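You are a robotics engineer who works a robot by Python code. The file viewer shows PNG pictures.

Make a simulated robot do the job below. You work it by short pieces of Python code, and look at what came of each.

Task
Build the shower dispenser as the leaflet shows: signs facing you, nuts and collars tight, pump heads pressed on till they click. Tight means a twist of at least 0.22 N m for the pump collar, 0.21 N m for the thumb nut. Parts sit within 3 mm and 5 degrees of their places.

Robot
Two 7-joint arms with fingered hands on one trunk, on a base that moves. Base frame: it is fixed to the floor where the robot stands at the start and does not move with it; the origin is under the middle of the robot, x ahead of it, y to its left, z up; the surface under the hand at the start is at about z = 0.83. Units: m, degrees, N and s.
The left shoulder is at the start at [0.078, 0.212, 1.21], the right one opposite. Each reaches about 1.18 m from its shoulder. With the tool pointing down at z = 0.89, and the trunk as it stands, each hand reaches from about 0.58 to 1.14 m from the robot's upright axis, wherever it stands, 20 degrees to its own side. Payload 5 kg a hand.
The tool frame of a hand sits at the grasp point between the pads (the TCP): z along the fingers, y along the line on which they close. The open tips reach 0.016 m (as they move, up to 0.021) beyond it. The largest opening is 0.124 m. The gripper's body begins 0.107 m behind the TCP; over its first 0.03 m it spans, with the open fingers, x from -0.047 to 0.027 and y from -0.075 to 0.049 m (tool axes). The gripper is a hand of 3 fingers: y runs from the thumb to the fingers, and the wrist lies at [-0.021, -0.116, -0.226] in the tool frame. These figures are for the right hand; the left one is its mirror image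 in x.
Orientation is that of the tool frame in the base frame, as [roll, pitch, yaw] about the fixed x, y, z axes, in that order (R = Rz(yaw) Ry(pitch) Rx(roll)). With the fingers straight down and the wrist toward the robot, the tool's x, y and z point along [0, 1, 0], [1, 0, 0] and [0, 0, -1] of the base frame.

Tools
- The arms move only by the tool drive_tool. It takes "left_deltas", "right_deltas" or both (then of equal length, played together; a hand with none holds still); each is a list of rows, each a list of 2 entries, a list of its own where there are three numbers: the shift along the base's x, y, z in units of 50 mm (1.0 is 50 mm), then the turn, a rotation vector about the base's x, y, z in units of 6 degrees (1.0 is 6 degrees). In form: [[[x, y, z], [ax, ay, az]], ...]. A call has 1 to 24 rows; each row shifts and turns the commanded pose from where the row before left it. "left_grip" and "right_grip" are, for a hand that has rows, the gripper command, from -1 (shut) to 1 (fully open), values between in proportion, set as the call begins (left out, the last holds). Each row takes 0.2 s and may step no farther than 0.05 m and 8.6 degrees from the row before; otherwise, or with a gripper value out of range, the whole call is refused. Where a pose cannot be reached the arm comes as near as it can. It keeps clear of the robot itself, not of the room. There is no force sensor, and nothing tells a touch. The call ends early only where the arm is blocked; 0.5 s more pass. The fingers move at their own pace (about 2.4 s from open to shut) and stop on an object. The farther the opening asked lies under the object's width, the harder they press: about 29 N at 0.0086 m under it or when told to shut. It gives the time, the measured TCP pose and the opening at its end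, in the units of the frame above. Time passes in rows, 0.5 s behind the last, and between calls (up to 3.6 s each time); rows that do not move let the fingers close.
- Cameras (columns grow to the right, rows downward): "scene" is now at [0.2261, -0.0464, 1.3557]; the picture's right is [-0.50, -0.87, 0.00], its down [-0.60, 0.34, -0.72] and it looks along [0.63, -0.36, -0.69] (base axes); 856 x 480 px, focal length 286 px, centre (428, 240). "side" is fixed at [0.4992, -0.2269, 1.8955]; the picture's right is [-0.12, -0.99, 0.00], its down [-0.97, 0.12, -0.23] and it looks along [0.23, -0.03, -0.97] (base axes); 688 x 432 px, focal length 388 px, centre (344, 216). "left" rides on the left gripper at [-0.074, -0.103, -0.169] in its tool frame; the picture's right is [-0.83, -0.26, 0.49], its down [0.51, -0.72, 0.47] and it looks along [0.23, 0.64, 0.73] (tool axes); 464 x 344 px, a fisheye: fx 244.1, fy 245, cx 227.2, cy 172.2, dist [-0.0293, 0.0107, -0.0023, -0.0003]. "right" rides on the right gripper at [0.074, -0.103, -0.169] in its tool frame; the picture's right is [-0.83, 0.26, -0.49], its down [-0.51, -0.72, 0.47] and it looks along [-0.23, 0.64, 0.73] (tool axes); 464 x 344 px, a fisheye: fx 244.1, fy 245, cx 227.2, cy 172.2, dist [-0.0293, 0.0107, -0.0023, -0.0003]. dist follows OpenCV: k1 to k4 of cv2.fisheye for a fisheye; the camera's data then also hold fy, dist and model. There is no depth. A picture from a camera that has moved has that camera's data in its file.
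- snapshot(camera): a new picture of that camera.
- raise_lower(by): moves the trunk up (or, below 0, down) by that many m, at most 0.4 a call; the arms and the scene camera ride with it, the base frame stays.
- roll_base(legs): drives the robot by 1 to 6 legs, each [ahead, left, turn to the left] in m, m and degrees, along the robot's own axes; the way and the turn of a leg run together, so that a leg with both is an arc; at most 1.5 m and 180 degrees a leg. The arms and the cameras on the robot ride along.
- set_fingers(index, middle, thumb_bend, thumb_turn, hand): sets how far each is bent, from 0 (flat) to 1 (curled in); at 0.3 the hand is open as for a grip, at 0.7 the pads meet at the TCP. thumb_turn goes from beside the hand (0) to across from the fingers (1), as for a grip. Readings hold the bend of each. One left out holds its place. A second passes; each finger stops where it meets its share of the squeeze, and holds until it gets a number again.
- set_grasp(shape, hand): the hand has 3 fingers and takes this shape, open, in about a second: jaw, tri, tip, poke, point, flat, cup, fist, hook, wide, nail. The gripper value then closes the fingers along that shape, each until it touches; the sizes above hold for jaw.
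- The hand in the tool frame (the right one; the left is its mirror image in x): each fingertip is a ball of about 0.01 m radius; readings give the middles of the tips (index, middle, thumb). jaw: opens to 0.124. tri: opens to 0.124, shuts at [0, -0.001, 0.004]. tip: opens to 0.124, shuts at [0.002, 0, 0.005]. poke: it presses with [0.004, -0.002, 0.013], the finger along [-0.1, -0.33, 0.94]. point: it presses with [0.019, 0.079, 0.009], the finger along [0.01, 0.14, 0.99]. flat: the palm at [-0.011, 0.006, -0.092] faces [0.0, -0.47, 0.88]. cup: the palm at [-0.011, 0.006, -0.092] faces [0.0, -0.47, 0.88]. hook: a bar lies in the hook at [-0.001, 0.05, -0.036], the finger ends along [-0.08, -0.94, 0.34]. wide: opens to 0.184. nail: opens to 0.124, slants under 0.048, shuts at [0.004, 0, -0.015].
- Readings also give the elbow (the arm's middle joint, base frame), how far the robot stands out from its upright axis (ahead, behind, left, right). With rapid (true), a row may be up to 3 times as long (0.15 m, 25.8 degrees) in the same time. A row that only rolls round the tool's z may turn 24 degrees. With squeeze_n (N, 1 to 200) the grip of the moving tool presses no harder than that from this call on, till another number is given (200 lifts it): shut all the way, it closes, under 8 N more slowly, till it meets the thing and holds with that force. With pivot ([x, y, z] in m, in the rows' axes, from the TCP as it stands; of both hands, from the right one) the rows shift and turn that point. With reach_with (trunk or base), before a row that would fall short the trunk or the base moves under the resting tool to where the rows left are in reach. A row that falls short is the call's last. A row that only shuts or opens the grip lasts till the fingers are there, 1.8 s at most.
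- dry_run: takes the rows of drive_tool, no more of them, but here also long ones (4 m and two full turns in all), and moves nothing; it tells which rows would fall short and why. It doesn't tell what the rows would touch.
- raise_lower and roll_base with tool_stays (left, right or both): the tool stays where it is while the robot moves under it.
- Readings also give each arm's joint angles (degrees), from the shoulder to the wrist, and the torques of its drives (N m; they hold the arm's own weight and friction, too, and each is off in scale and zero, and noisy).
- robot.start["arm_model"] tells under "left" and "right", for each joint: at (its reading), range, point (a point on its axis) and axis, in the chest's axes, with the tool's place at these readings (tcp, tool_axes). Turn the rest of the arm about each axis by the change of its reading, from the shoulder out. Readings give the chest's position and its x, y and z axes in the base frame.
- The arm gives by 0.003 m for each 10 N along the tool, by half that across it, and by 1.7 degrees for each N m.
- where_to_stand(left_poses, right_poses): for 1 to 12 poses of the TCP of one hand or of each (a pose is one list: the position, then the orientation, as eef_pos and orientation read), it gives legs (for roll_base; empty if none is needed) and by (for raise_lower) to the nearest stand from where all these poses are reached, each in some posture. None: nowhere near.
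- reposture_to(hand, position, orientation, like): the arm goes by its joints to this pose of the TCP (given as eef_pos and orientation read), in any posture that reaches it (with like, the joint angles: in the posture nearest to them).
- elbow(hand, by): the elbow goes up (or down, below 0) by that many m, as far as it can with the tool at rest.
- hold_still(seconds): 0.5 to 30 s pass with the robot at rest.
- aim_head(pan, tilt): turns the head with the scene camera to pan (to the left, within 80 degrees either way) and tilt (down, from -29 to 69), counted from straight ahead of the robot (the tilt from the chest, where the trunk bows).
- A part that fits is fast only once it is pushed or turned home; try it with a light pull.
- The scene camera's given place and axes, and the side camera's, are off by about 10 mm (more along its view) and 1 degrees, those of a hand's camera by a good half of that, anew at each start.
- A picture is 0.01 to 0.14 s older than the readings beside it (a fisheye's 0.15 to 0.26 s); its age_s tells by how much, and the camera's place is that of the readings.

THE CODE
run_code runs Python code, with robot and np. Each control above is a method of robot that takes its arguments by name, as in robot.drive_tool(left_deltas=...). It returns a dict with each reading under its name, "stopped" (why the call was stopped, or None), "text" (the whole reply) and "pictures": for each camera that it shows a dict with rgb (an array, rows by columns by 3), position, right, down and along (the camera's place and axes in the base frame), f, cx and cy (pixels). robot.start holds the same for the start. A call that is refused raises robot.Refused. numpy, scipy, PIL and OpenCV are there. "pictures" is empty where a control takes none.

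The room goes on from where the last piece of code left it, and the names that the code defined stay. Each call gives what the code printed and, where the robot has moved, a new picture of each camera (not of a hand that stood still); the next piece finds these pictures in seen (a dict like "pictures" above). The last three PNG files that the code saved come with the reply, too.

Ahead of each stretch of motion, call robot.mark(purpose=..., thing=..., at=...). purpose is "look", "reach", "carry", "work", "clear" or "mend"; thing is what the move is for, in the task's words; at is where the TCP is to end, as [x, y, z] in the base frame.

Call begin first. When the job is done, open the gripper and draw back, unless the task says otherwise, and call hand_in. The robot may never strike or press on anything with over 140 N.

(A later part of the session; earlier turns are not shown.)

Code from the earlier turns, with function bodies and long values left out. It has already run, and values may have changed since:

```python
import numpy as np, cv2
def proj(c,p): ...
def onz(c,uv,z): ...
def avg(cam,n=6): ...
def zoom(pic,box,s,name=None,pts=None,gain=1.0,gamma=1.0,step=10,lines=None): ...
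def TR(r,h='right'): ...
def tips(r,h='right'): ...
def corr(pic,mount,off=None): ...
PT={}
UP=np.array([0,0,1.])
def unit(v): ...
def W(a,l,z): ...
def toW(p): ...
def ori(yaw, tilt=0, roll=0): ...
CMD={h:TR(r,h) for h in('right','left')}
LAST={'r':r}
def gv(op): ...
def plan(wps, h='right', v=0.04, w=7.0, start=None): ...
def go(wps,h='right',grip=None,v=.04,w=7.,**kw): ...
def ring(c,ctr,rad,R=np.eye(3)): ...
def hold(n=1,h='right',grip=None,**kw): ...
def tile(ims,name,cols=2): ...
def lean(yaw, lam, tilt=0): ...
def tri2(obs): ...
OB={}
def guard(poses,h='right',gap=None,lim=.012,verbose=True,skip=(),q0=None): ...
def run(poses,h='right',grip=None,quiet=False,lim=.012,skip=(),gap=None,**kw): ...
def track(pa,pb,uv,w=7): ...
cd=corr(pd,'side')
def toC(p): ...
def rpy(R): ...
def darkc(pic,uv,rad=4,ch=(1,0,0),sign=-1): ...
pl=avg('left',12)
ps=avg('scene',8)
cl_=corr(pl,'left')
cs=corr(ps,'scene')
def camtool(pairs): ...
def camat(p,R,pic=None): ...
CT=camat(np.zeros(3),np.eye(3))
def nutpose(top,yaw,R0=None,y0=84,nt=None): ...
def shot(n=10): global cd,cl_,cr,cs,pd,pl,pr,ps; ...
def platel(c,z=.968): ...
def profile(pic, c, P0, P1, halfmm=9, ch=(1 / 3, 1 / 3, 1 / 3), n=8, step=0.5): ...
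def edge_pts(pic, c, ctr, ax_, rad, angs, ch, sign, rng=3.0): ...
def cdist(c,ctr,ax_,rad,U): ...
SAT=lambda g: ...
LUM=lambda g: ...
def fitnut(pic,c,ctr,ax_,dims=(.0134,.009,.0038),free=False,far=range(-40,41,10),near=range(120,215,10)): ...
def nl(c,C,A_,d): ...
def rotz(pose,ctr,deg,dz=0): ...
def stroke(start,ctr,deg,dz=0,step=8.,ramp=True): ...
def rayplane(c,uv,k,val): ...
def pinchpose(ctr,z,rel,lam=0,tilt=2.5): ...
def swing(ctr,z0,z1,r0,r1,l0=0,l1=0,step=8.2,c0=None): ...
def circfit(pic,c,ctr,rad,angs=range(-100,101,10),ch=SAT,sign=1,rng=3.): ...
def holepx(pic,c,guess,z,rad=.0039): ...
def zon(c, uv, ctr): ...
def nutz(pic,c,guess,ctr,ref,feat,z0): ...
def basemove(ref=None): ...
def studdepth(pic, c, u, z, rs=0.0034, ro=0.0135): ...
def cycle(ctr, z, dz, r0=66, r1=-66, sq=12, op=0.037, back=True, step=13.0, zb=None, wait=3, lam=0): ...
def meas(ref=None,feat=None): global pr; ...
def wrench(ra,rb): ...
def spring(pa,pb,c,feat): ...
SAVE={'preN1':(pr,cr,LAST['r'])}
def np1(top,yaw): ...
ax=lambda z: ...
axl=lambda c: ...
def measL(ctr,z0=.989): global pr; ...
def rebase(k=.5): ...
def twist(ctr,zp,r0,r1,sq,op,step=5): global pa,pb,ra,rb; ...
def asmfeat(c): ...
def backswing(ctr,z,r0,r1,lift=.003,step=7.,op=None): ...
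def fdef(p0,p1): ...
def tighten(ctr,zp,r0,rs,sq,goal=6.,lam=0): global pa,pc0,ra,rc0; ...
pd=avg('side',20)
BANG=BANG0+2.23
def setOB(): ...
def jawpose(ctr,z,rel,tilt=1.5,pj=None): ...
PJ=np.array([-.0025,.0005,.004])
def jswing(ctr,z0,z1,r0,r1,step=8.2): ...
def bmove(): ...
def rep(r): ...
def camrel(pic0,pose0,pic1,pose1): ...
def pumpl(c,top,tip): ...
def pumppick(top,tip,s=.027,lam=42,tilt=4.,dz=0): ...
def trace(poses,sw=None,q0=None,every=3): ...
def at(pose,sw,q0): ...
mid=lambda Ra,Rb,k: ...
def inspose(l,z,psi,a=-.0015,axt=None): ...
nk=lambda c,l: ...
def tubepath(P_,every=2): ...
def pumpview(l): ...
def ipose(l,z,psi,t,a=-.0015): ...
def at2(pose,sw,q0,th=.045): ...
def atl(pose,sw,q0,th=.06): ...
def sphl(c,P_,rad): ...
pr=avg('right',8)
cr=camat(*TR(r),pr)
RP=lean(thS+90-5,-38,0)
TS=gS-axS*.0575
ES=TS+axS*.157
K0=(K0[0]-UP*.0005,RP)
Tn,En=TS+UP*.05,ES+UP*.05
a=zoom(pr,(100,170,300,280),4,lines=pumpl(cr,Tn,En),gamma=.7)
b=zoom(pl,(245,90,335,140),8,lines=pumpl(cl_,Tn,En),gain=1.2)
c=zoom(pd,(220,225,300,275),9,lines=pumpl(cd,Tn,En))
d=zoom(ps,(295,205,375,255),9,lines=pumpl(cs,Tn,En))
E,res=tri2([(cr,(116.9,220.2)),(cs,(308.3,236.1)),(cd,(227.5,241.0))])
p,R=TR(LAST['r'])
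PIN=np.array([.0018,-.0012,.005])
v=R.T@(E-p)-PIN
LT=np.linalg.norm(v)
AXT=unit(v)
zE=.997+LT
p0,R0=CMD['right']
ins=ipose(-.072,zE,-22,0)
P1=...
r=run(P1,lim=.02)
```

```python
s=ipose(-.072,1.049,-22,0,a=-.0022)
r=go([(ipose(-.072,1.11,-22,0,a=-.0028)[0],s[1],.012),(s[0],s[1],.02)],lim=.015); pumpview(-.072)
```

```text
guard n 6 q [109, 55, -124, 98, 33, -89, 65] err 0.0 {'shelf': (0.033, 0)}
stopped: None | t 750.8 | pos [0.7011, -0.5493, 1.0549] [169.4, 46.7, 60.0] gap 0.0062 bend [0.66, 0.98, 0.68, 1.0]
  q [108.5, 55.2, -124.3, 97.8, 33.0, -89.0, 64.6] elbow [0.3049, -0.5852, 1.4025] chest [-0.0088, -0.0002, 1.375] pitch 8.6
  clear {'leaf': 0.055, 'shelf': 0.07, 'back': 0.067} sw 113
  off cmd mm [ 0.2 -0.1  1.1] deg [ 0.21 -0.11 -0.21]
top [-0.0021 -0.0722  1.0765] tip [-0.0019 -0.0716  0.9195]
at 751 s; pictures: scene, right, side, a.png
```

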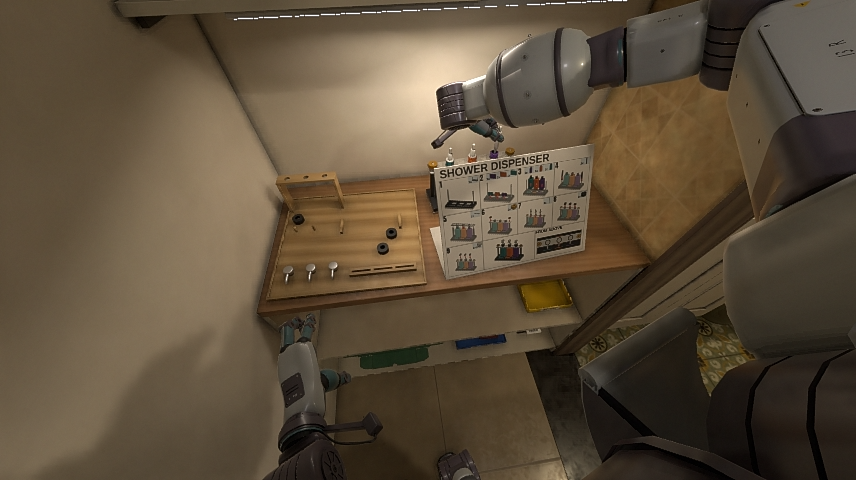

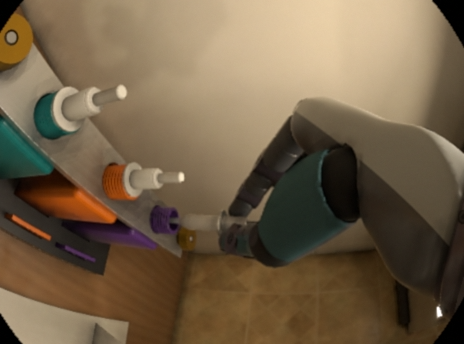

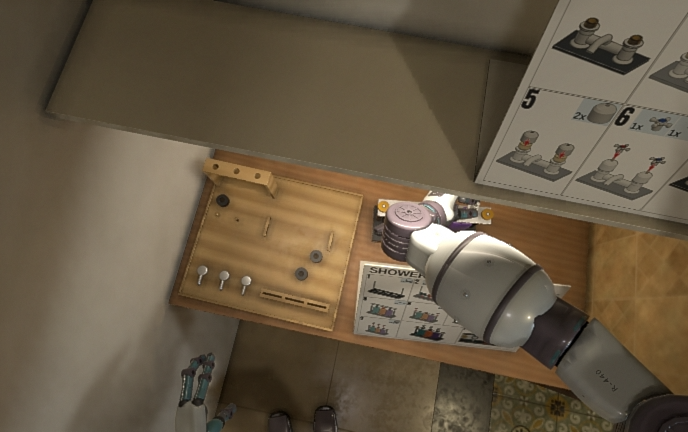

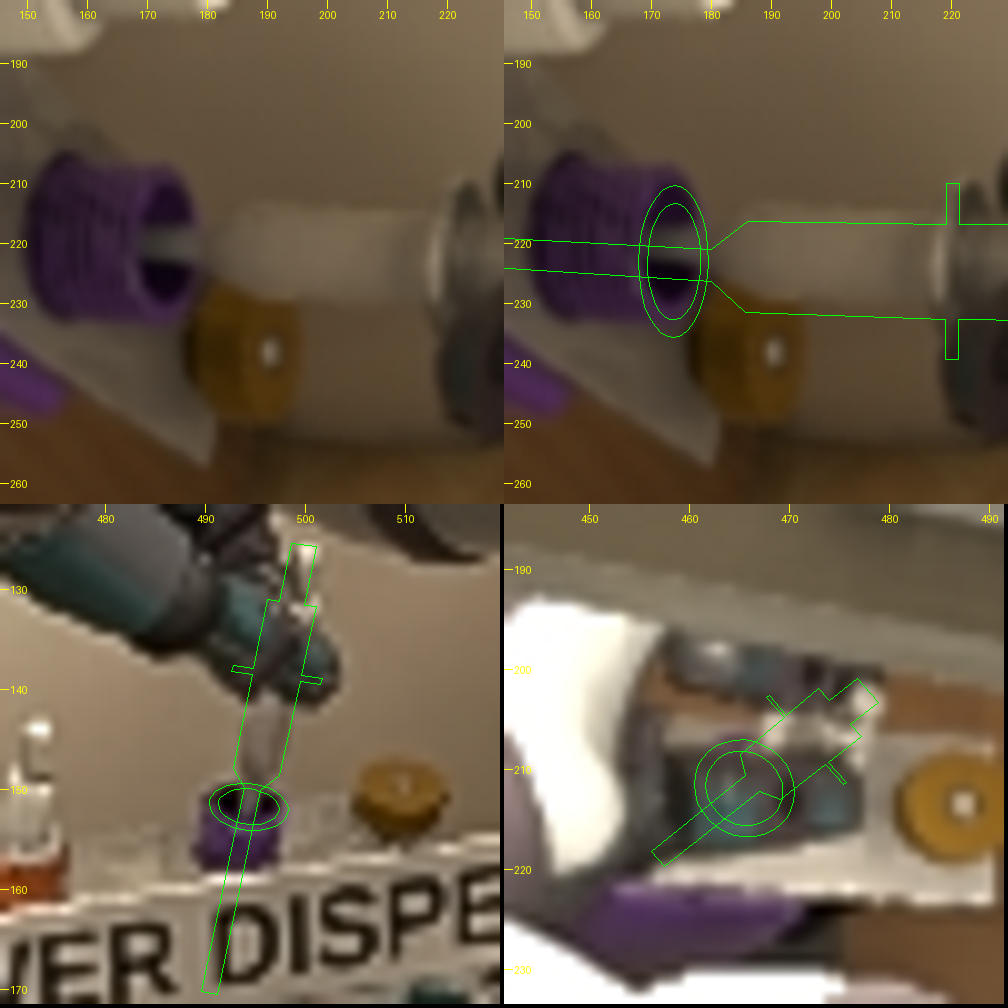

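```python
s=ipose(-.072,1.0055,-22,0,a=-.0018)
r=go([(s[0],s[1],.012)],lim=.012); rep(r)
robot.mark(purpose='clear',thing='pump',at=(s[0]+UP*.05).tolist())
r=hold(1,grip=gv(.036),quiet=True); rep(r); shot(10); print(bmove())
zoom(pr,(80,60,280,280),5,'a.png',step=20,gamma=.8); SAVE['pumps']=(pr,cr)
```

```text
guard n 6 q [105, 54, -125, 96, 32, -87, 68] err 0.0 {'leaf': (0.025, 5), 'pumpO': (0.016, 5)}
stopped: None | t 752.5 | pos [0.7008, -0.5498, 1.0125] [169.4, 46.7, 60.0] gap 0.0062 bend [0.66, 0.98, 0.68, 1.0]
  q [102.6, 54.7, -121.1, 95.7, 30.0, -88.5, 66.0] elbow [0.3151, -0.5832, 1.3713] chest [-0.0074, -0.0001, 1.3745] pitch 8.9
  clear {'leaf': 0.027, 'shelf': 0.096, 'back': 0.066} sw 112
  off cmd mm [-0.5 -0.6  2.2] deg [ 0.21 -0.11 -0.21]
gap 0.0062 tips [[3.1, 13.0, 5.6], [-11.8, -3.7, -66.1], [2.3, -16.9, 4.3]] off [-0.5 -0.6  2.2] [ 0.21 -0.11 -0.21] [-1.24, -0.27, 0.5] None
gap 0.0334 tips [[1.4, 27.6, 4.0], [-13.9, -3.9, -57.5], [-0.5, -28.1, 4.6]] off [-0.5 -0.7  2.2] [ 0.21 -0.11 -0.21] [-1.14, -0.2, 0.39] None
[[-14.13, 0.12], [4.84, -9.78], [0.03, 0.01]]
at 754 s; pictures: scene, right, side, a.png
```

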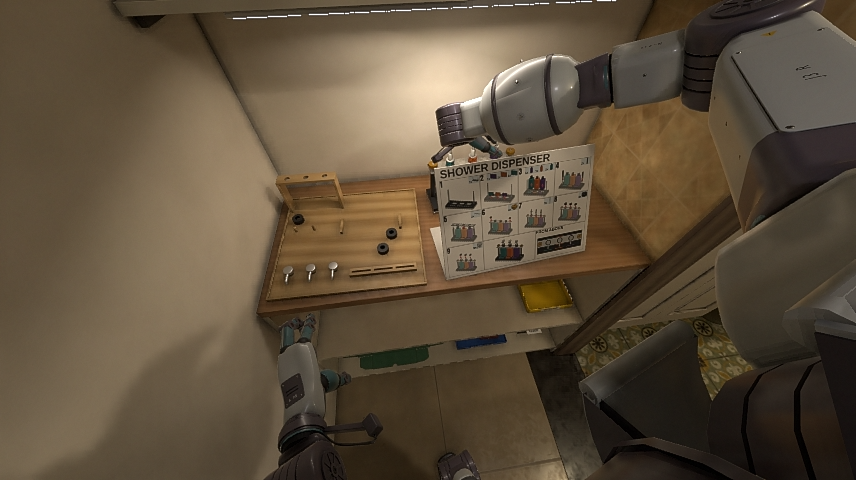

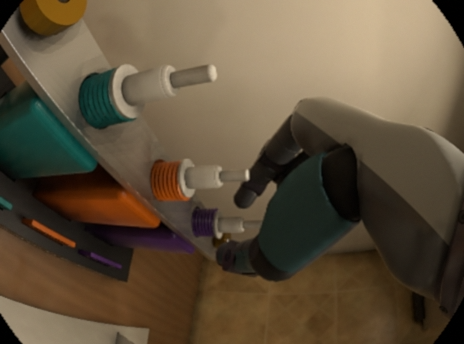

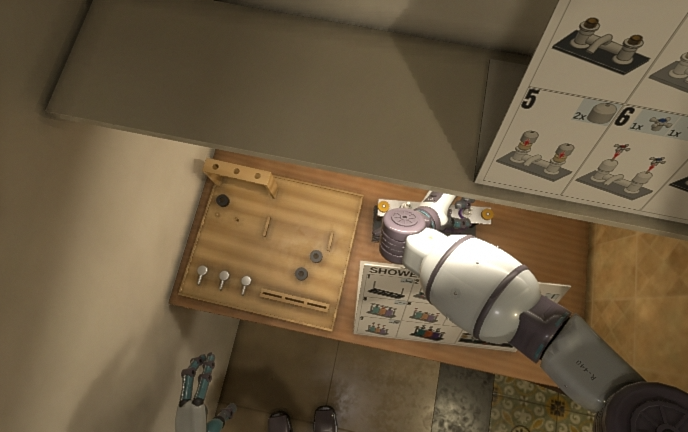

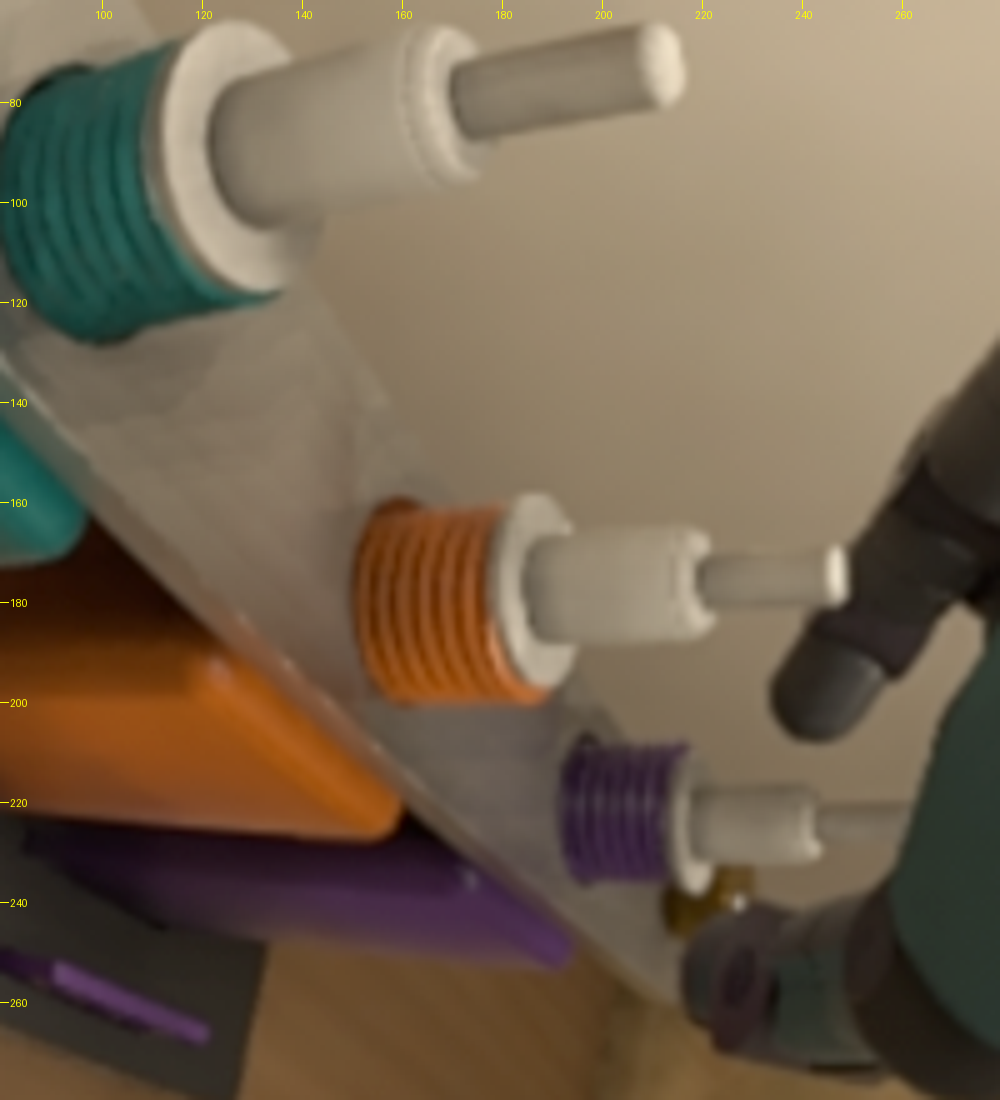

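```python
OB['pumpP']=(W(-.0015,-.072,.99),W(-.0015,-.072,1.032),.007)
Tt,res=tri2([(cr,(212,72.5)),(cs,(450.2,148.0))]); print('teal stem',toW(Tt).round(4),res)
To,res=tri2([(cr,(246.8,174.7)),(cs,(473.7,143.9))]); print('orange stem',toW(To).round(4),res)
for nm,l in (('t',.072),('o',0),('p',-.072)): print(nm,[proj(cr,W(-.0015,l,z)).round(1) for z in (.972,.990,.992,1.014,1.032)])
qv=[88,32,-118,98,6,-58,100.]
for k in ('colB','colC'):
    for psi in (-15,0,15,30):
        print(k,psi,[at2(jawpose(PT[k],.851,psi-BANG),sw,qv,.05) for sw in (92,105)])
for psi,lam in ((70,0),(70,10),(60,12),(50,15),(40,15),(60,25)):
    R_=lean(psi,lam,1.5); print('A',psi,lam,[at2((np.array([*PT['colA'][:2],.851])-R_@PJ,R_),sw,qv,.04) for sw in (100,115)])
a=zoom(pl,(335,120,380,162),16,gamma=.6,lines=[ring(cl_,PT[k]*[1,1,0]+UP*z,.0165) for k in ('colB','colC') for z in (.839,.854)]); b=zoom(pl,(335,120,380,162),16,gamma=.6); tile([a,b],'a.png')
```

```text
teal stem [-0.0014  0.0734  1.0296] [array([-0.,  0.]), array([-0.1, -0.1])]
orange stem [0.0006 0.0009 1.0293] [array([-0.,  0.]), array([-0.1, -0.2])]
t [array([ 98.5, 102.4]), array([127.1,  94.1]), array([130.7,  93.2]), array([175.4,  82.6]), array([219.3,  74.7])]
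o [array([161.4, 182.1]), array([185.7, 181.2]), array([188.5, 181. ]), array([221.9, 179.6]), array([251.4, 178.3])]
p [array([197.7, 223.4]), array([216.7, 223.7]), array([218.9, 223.8]), array([243.5, 223.8]), array([264.5, 223.6])]
colB -15 ["[ 75  46 -96 108  25 -71  94] e0 {'leaf': 0.04}", "[  88   44 -114  108   29  -66  104] e0 {'leaf': 0.042}"]
colB 0 ["[ 73  49 -94 108  26 -60  79] e0 {'leaf': 0.037}", "[  88   47 -114  108   27  -55   91] e0 {'leaf': 0.038}"]
colB 15 ["[ 71  52 -92 106  32 -49  61] e0 {'leaf': 0.01}", "[  87   50 -112  106   30  -43   74] e0 {'leaf': 0.013}"]
colB 30 ["[ 71  53 -90 104  44 -39  38] e0 {'leaf': -0.022}", "[  86   51 -111  104   40  -32   51] e0 {'leaf': -0.02}"]
colC -15 ['[  76   43 -100  113   24  -77  100] e0 {}', '[  89   40 -117  113   28  -72  111] e0 {}']
colC 0 ['[ 74  47 -98 113  23 -65  86] e0 {}', '[  88   44 -116  113   24  -61   98] e0 {}']
colC 15 ['[ 72  50 -96 112  26 -54  69] e0 {}', '[  88   47 -115  112   25  -49   82] e0 {}']
colC 30 ["[ 71  52 -93 110  36 -43  49] e0 {'leaf': 0.034}", "[  87   50 -113  110   31  -37   63] e0 {'leaf': 0.037}"]
A 70 0 ["[  84   11 -104   46  -56   39  126] e0 {'left': 0.024, 'rackF': 0.002, 'rackB': 0.03, 'rackL': 0.01}", "[  90    9 -119   46  -37   35  119] e0 {'left': 0.024, 'rackF': 0.002, 'rackB': 0.03, 'rackL': 0.01}"]
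A 70 10 ["[  85   15 -104   57  -75   30  139] e0 {'left': 0.024, 'rackF': 0.021, 'rackL': 0.026}", "[  91   13 -119   57  -56   23  132] e0 {'left': 0.024, 'rackF': 0.021, 'rackL': 0.026}"]
A 60 12 ["[  85   16 -105   63  -99   27  169] e0 {'left': 0.021, 'rackF': 0.026, 'rackL': 0.026}", "[  92   13 -120   63  -88   19  171] e0 {'left': 0.021, 'rackF': 0.026, 'rackL': 0.026}"]
A 50 15 ["[  85   16 -106   67   57  -31   19] e0 {'left': 0.017, 'rackF': 0.03, 'rackL': 0.026}", "[  93   13 -121   67   61  -24   28] e0 {'left': 0.017, 'rackF': 0.03, 'rackL': 0.026}"]
A 40 15 ["[  85   15 -106   68   47  -37   35] e0 {'left': 0.015, 'rackF': 0.025, 'rackL': 0.021}", "[  93   11 -121   68   51  -31   45] e0 {'left': 0.015, 'rackF': 0.025, 'rackL': 0.021}"]
A 60 25 ["[  85   17 -107   70   46  -29   16] e0 {'left': 0.016}", "[  93   14 -121   70   45  -23   30] e0 {'left': 0.016}"]
at 754 s; pictures: a.png
```

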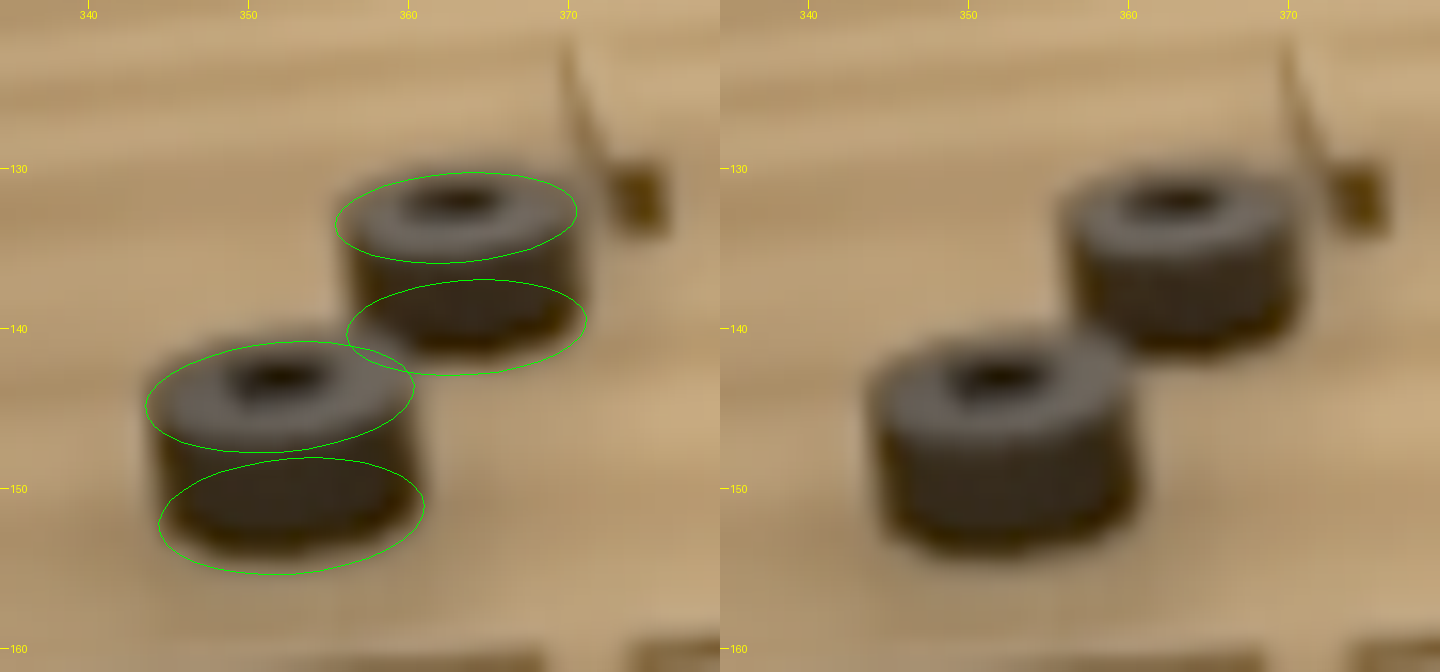

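```python
p0,R0=CMD['right']; CC=PT['colC']*[1,1,0]; relC=15-BANG
PJ=np.array([-.003,0,.004])
hov=jawpose(CC,.90,relC)
robot.mark(purpose='reach',thing='pump collar',at=jawpose(CC,.851,relC)[0].tolist())
P1=plan([(p0+UP*.06,R0,.018),(W(-.005,.06,1.08),mid(R0,hov[1],.35),.04,7.5),(W(-.02,.22,1.06),mid(R0,hov[1],.7),.04,7.5),(np.array([.64,-.15,.97]),hov[1],.04,7.5),(hov[0],hov[1],.03)])
trace(P1,every=3)
r=run(P1,lim=.012)
r=robot.set_grasp(shape='jaw',hand='right'); LAST['r']=r; print(r['clock'])
pr=avg('right',8); cr=camat(*TR(r),pr)
coll=lambda c,P_,R=np.eye(3):[ring(c,P_,.0165,R),ring(c,P_-R[:,2]*.015,.0165,R),ring(c,P_,.008,R)]
zoom(pr,(150,170,320,310),6,'a.png',step=20,lines=coll(cr,CC+UP*.854)+coll(cr,PT['colB']*[1,1,0]+UP*.854),gamma=.75)
```

```text
0 [ 0.701 -0.549  1.017] [ 103   55 -121   96   30  -89   66] e0 sw112 {'leaf': 0.03}
3 [ 0.702 -0.543  1.066] [ 107   57 -120   99   32  -90   62] e0 sw109 {}
6 [ 0.721 -0.435  1.078] [ 108   56 -114  104   41  -81   59] e0 sw105 {'shelf': 0.049}
9 [ 0.734 -0.318  1.067] [ 106   53 -110  105   47  -71   60] e0 sw103 {'shelf': 0.05}
12 [ 0.704 -0.222  1.028] [ 101   52 -108  110   47  -61   63] e0 sw101 {}
15 [ 0.64  -0.151  0.964] [  94   52 -108  116   39  -53   70] e0 sw101 {}
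18 [ 0.616 -0.131  0.904] [  88   50 -109  116   30  -53   76] e0 sw101 {}
guard n 19 q [88, 50, -109, 116, 30, -53, 76] err 0.0 {'leaf': (0.03, 0), 'pumpO': (0.021, 0)}
stopped: None | t 758.6 | pos [0.6167, -0.1306, 0.9052] [178.5, 0.1, 104.6] gap 0.0334 bend [0.57, 0.93, 0.59, 1.0]
  q [86.9, 50.0, -108.0, 115.7, 30.4, -53.1, 75.9] elbow [0.3341, -0.5555, 1.2949] chest [-0.0085, 0.0002, 1.3757] pitch 8.7
  clear {'leaf': 0.084} sw 100
  off cmd mm [0.7 0.7 1.2] deg [-0.1  -0.03 -0.4 ]
759.5
at 764 s; pictures: scene, right, side, a.png
```

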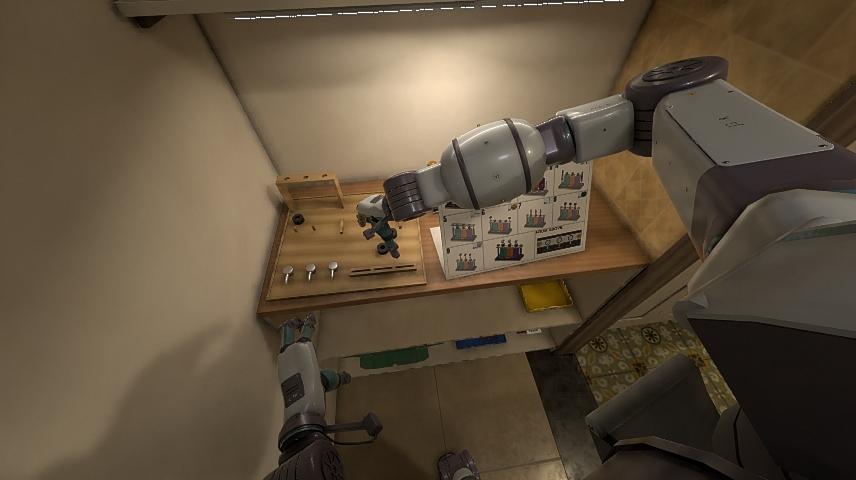

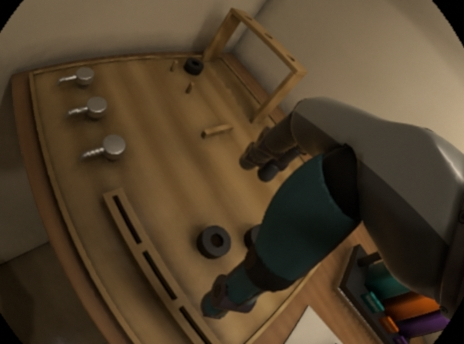

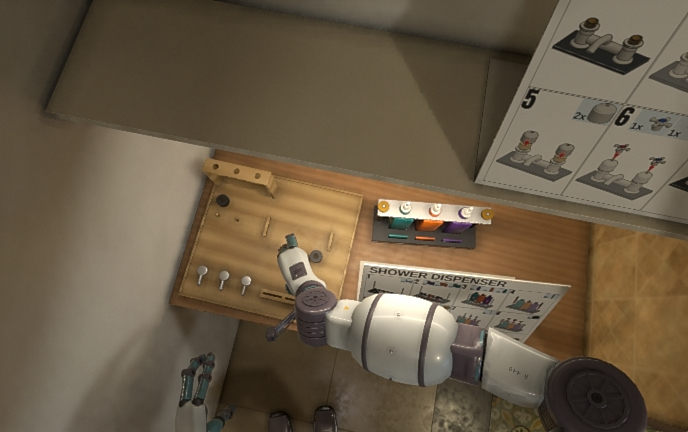

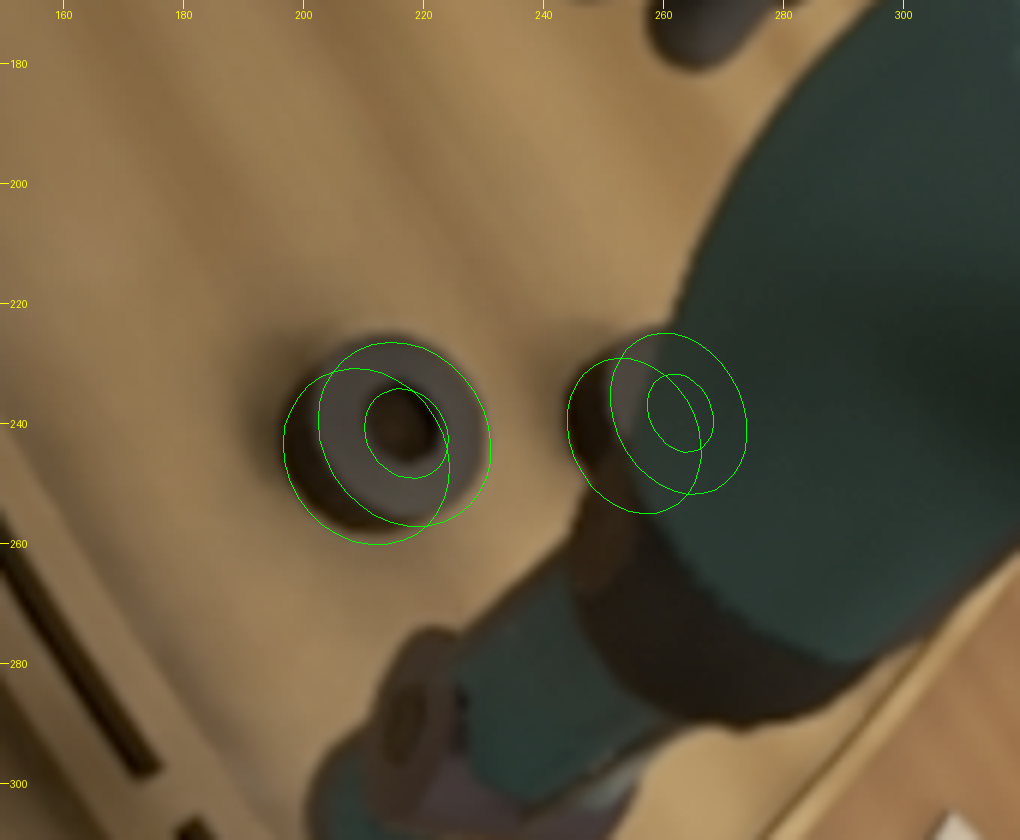

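```python
c_=onz(cr,(216.3,239.6),.854); print(c_,CC)
CC=(c_*.7+CC*.3)*[1,1,0]
s=jawpose(CC,.8505,relC)
r=go([(s[0]+UP*.022,s[1],.0055),(s[0],s[1],.007)],grip=gv(.045),quiet=True); rep(r); print(tips(r).round(4))
pr=avg('right',8); cr=camat(*TR(r),pr)
zoom(pr,(190,170,300,280),8,'a.png',lines=coll(cr,CC+UP*.854),pts=[proj(cr,t) for t in tips(r)],gamma=.7)
```

```text
[ 0.618 -0.132  0.854] [ 0.6169 -0.1341  0.    ]
gap 0.0447 tips [[7.9, 31.2, 4.6], [-14.8, 33.5, 5.6], [0.4, -34.0, 4.7]] off [ 0.3 -0.9 -0.4] [-0.12  0.07 -0.4 ] [-0.68, 0.78, 0.41] None
[[ 0.6454 -0.1152  0.8502]
 [ 0.6534 -0.1366  0.8493]
 [ 0.5842 -0.1389  0.8486]]
at 768 s; pictures: scene, right, side, a.png
```

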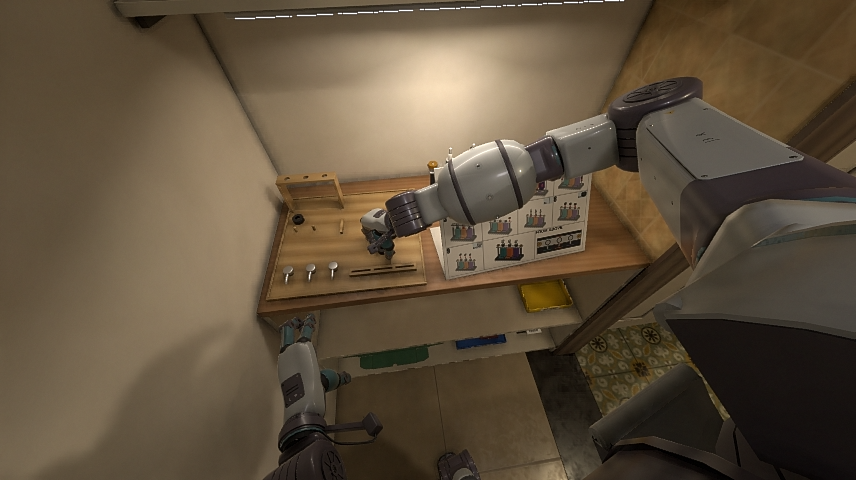

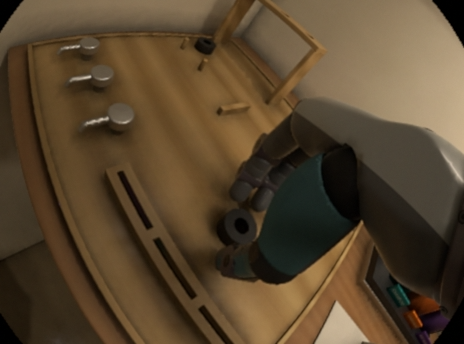

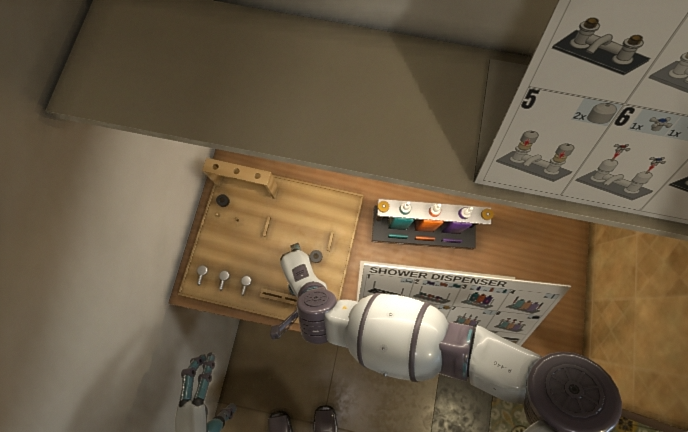

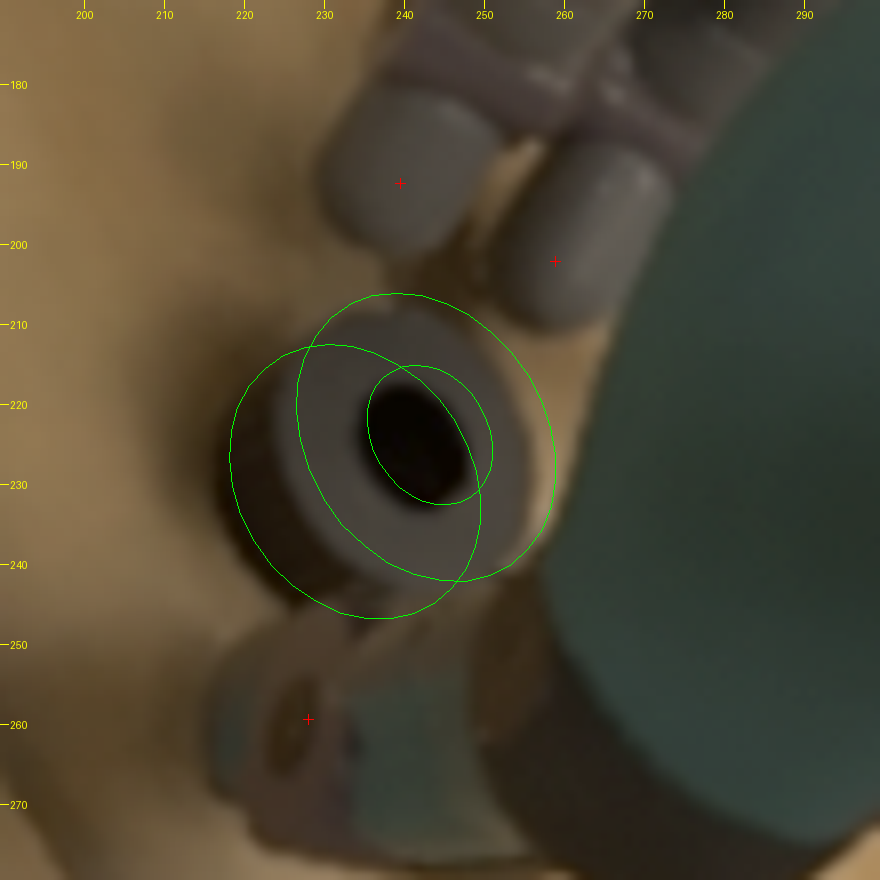

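```python
pl=avg('left',12); cl_=corr(pl,'left')
tile([zoom(pl,(320,115,385,170),11,gamma=.55,lines=[sphl(cl_,t,.01) for t in tips(r)]),zoom(pl,(320,115,385,170),11,gamma=.55)],'a.png'); print(r['right_joint torques'])
```

```text
[33.73, 6.36, 11.62, 4.37, -0.68, 0.78, 0.41]
at 768 s; pictures: a.png
```

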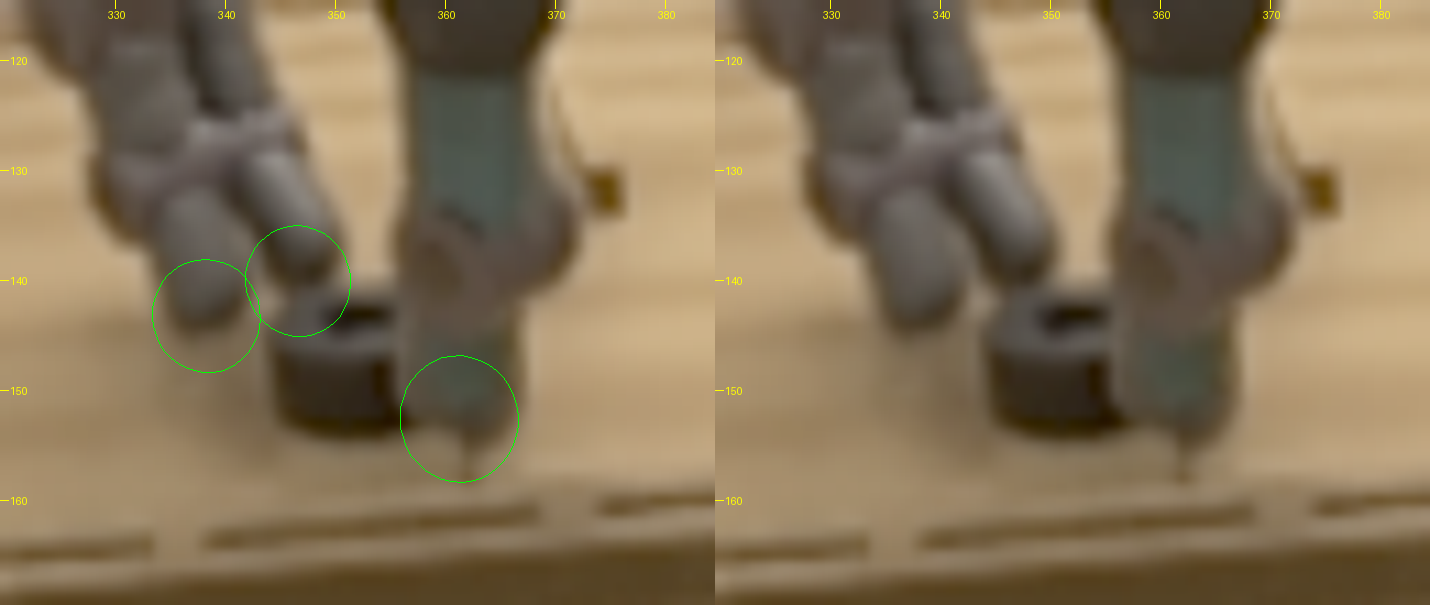

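```python
r=hold(4,grip=-1,squeeze_n=10,quiet=True); rep(r)
robot.mark(purpose='carry',thing='pump collar',at=jawpose(W(-.0015,-.072,0),1.0,60)[0].tolist())
r=go([(s[0]+UP*.04,s[1],.012)],quiet=True); rep(r); print(tips(r).round(4)); shot(12)
Pc=CC+UP*.893
tile([zoom(pr,(205,185,275,265),9,lines=coll(cr,Pc),gamma=.6),zoom(pr,(205,185,275,265),9,gamma=.6),zoom(pl,(320,100,380,150),11,gamma=.55,lines=coll(cl_,Pc)),zoom(pl,(320,100,380,150),11,gamma=.55)],'a.png')
```

```text
gap 0.0239 tips [[9.3, 18.4, 5.4], [-15.6, 22.3, 5.4], [0.4, -24.6, 3.8]] off [-0.8  0.5 -0.6] [-0.12  0.07 -0.4 ] [-0.46, 0.8, 0.35] None
gap 0.0233 tips [[8.3, 18.9, 4.9], [-15.6, 22.3, 5.4], [0.8, -25.4, 4.3]] off [-0.4 -1.7  0.7] [-0.12  0.07 -0.4 ] [-0.52, 0.86, 0.33] None
[[ 0.6327 -0.1187  0.8907]
 [ 0.642  -0.141   0.8904]
 [ 0.5917 -0.1371  0.8903]]
at 771 s; pictures: scene, right, side, a.png
```

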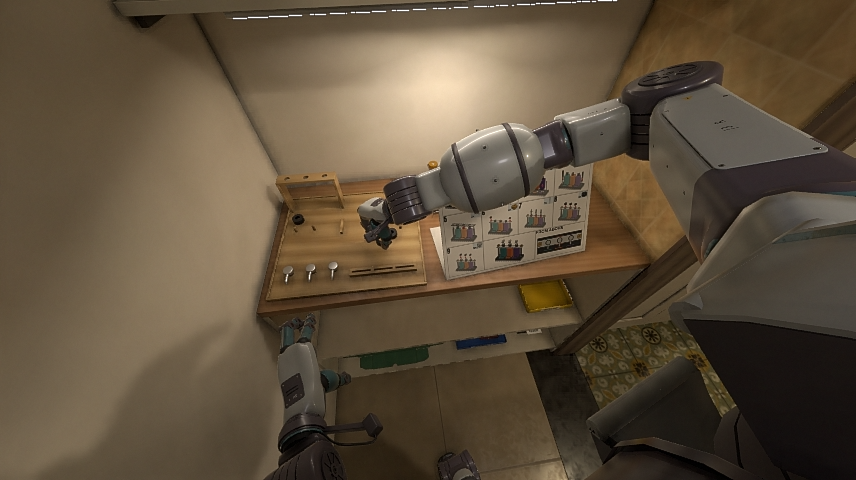

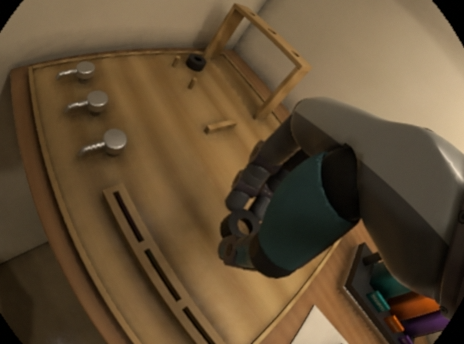

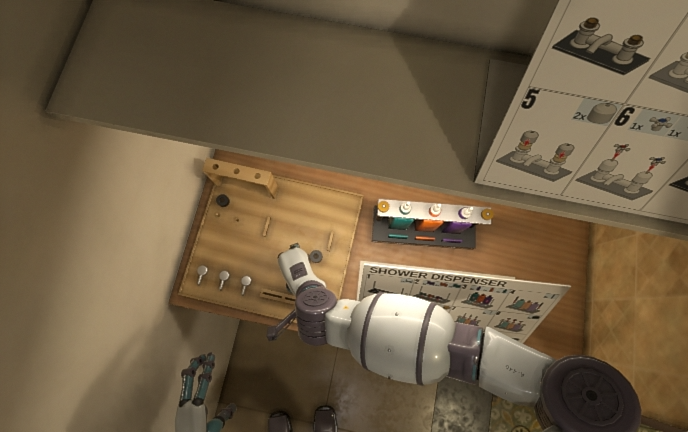

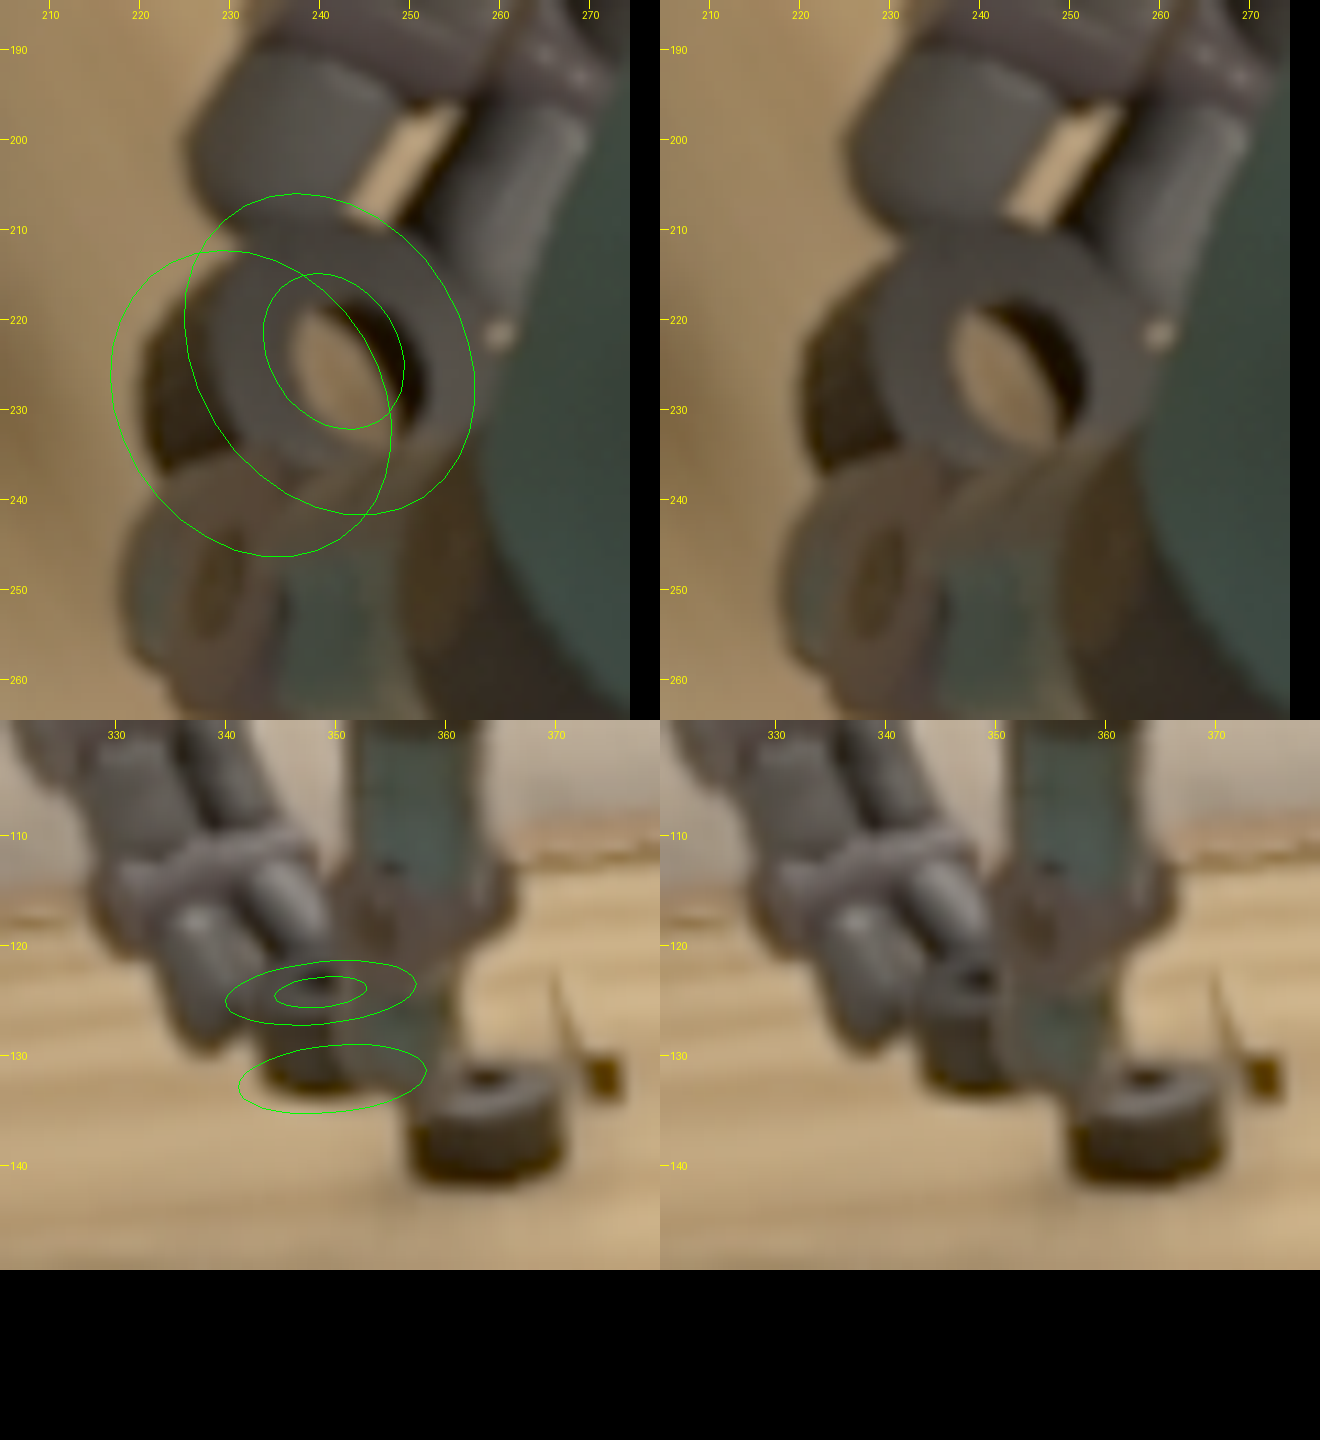

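```python
def tipcirc(r):
    t=np.array(r['right_fingertips']); A_=2*(t[1:,:2]-t[0,:2]); b_=(t[1:,:2]**2).sum(1)-(t[0,:2]**2).sum(); c=np.linalg.solve(A_,b_); return c,np.linalg.norm(t[0,:2]-c)
print(tipcirc(r))
for z in (-.002,0,.002,.004): print(z,rayplane(CT,(244.3,226.2),2,z).round(4))
c_,rad,U=circfit(SAVE['pumps'][0],SAVE['pumps'][1],W(0,0,1.03),.0035,range(0,360,30),lambda g:g.mean(2),-1,2.) if False else (None,None,None)
pu=avg('side',12)
for l in (.072,0,-.072):
    u=proj(cd,W(-.0015,l,1.03)); print(l,u.round(1))
zoom(pu,(390,185,500,230),11,'a.png',gamma=2.2,pts=[proj(cd,W(-.0015,l,1.03)) for l in (.072,0,-.072)])
```

```text
(array([-0.0068, -0.0013]), np.float64(0.025229070007227405))
-0.002 [-0.0024 -0.003  -0.002 ]
0 [-0.0034 -0.0017  0.    ]
0.002 [-0.0044 -0.0005  0.002 ]
0.004 [-0.0053  0.0008  0.004 ]
0.072 [408.2 202.5]
0 [439.5 205. ]
-0.072 [470.9 207.5]
at 771 s; pictures: a.png
```

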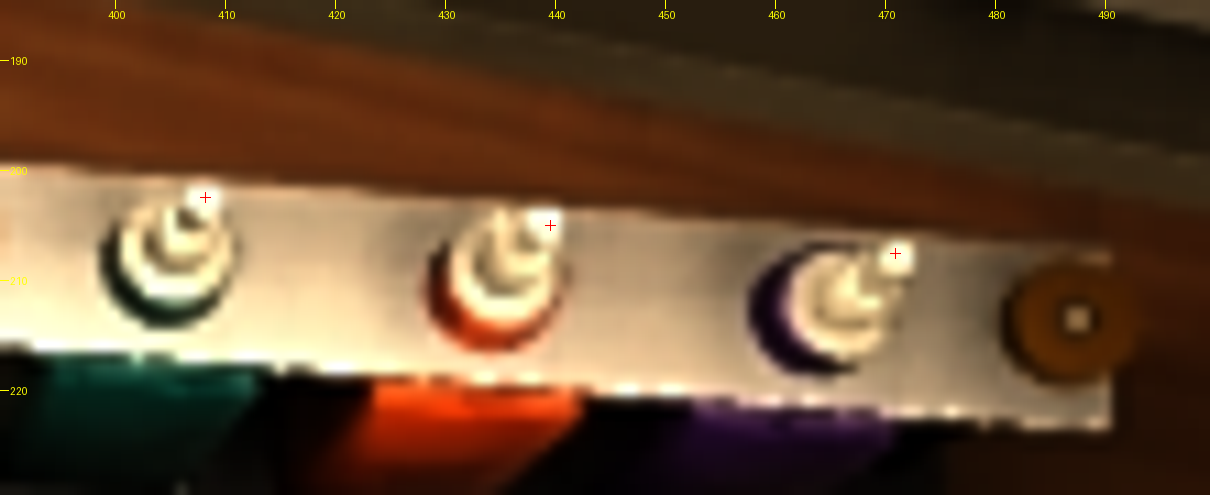

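```python
CH=np.array([-.0047,-.0002,.0025])
def cpose(ctr,ztop,rel,tilt=1.5,ch=None):
    R=ori(BANG+rel,tilt); return np.array([ctr[0],ctr[1],ztop])-R@(CH if ch is None else ch),R
NK={'t':W(-.0015,.072,0),'o':W(-.0015,0,0),'p':W(-.0015,-.072,0)}
for rel in (70,60,-60,-70): print(rel,[at2(cpose(NK[k],z,rel),100,[95,58,-103,101,45,-64,82.] if rel<0 else [96,69,-98,81,130,-44,-60],.04) for k in 'p' for z in (1.05,.994)])
p0,R0=CMD['right']; hv=cpose(NK['p'],1.050,62)
P1=plan([(np.array([.68,-.17,1.01]),R0,.04,7.5),(W(-.015,.17,1.068),mid(R0,hv[1],.3),.04,7.5),(W(-.005,-.04,1.066),hv[1],.04,7.5),(hv[0],hv[1],.02)])
trace(P1,every=3); guard(P1)
```

```text
70 ["[  98   69 -101   72  130  -60  -70] e0 {'shelf': 0.015}", "[ 89  68 -95  69 129 -58 -72] e0 {'pumpP': 0.027}"]
60 ["[  99   71 -102   76  126  -53  -58] e0 {'shelf': 0.026}", "[ 88  70 -95  74 125 -51 -61] e0 {'pumpP': 0.027}"]
-60 ["[ 101   64 -105   94   53  -87  107] e0 {'shelf': 0.037}", "[  93   63 -101   92   49  -84  109] e0 {'pumpO': 0.017, 'pumpP': 0.027}"]
-70 ["[ 101   61 -104   91   55  -93  114] e0 {'shelf': 0.027}", "[  94   60 -101   89   52  -90  116] e0 {'pumpO': 0.012, 'pumpP': 0.027}"]
0 [ 0.623 -0.134  0.906] [  87   50 -108  115   31  -52   75] e0 sw100 {}
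3 [ 0.675 -0.17   1.   ] [  97   53 -107  112   47  -50   63] e0 sw101 {}
6 [ 0.718 -0.266  1.049] [ 104   59 -110  104   68  -41   34] e0 sw102 {}
9 [ 0.725 -0.378  1.067] [ 105   66 -109   95   97  -39   -8] e0 sw101 {'shelf': 0.028}
12 [ 0.707 -0.495  1.066] [ 100   70 -102   82  121  -50  -49] e0 sw99 {'shelf': 0.02}
15 [ 0.697 -0.548  1.053] [  98   71 -101   75  126  -55  -60] e0 sw99 {'shelf': 0.024}
guard n 16 q [98, 71, -101, 75, 126, -55, -60] err 0.0 {'shelf': (0.017, 13)}
at 771 s; pictures: none, as the robot has not moved
```

```python
hv=cpose(NK['p'],1.050,54)
P1=plan([(np.array([.68,-.17,1.01]),R0,.04,7.5),(W(-.02,.17,1.064),mid(R0,hv[1],.3),.04,7.5),(W(-.012,-.04,1.06),hv[1],.04,7.5),(hv[0],hv[1],.02)])
r=run(P1,lim=.02); rep(r)
def colview(k,zs=1.0295):
    shot(12); p,R=TR(LAST['r']); Pc=p+R@CH; print('collar top',toW(Pc).round(4)); l=toW(NK[k])[1]
    L_=lambda c:coll(c,Pc)+[ring(c,NK[k]+UP*zs,.0035),ring(c,NK[k]+UP*1.012,.007),ring(c,NK[k]+UP*.992,.012)]
    u=proj(cs,NK[k]+UP*1.02); v=proj(cd,NK[k]+UP*1.02)
    tile([zoom(pr,(190,190,280,280),7,lines=L_(cr),gamma=.65),zoom(pr,(190,190,280,280),7,gamma=.65),zoom(ps,(u[0]-22,u[1]-22,u[0]+22,u[1]+22),14,gamma=.7),zoom(pd,(v[0]-22,v[1]-22,v[0]+22,v[1]+22),14,gamma=.8)],'a.png')
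colview('p')
```

```text
guard n 16 q [99, 73, -103, 79, 122, -49, -50] err 0.0 {'shelf': (0.031, 12)}
stopped: None | t 774.9 | pos [0.697, -0.5471, 1.0537] [178.5, 0.0, 132.3] gap 0.0227 bend [0.64, 0.62, 0.62, 1.0]
  q [98.1, 72.7, -100.6, 79.3, 120.5, -49.6, -49.0] elbow [0.1876, -0.6612, 1.3623] chest [-0.0075, -0.0002, 1.3749] pitch 9.0
  clear {'shelf': 0.033, 'back': 0.075, 'right': 0.068} sw 99
  off cmd mm [-0.1  0.7  1.2] deg [ 0.   -0.   -0.13]
gap 0.0227 tips [[8.9, 17.6, 4.5], [-15.6, 22.3, 5.4], [0.8, -25.4, 4.3]] off [-0.1  0.7  1.2] [ 0.   -0.   -0.13] [1.15, 1.03, 0.43] None
collar top [-0.0017 -0.0713  1.0512]
at 775 s; pictures: scene, right, side, a.png
```

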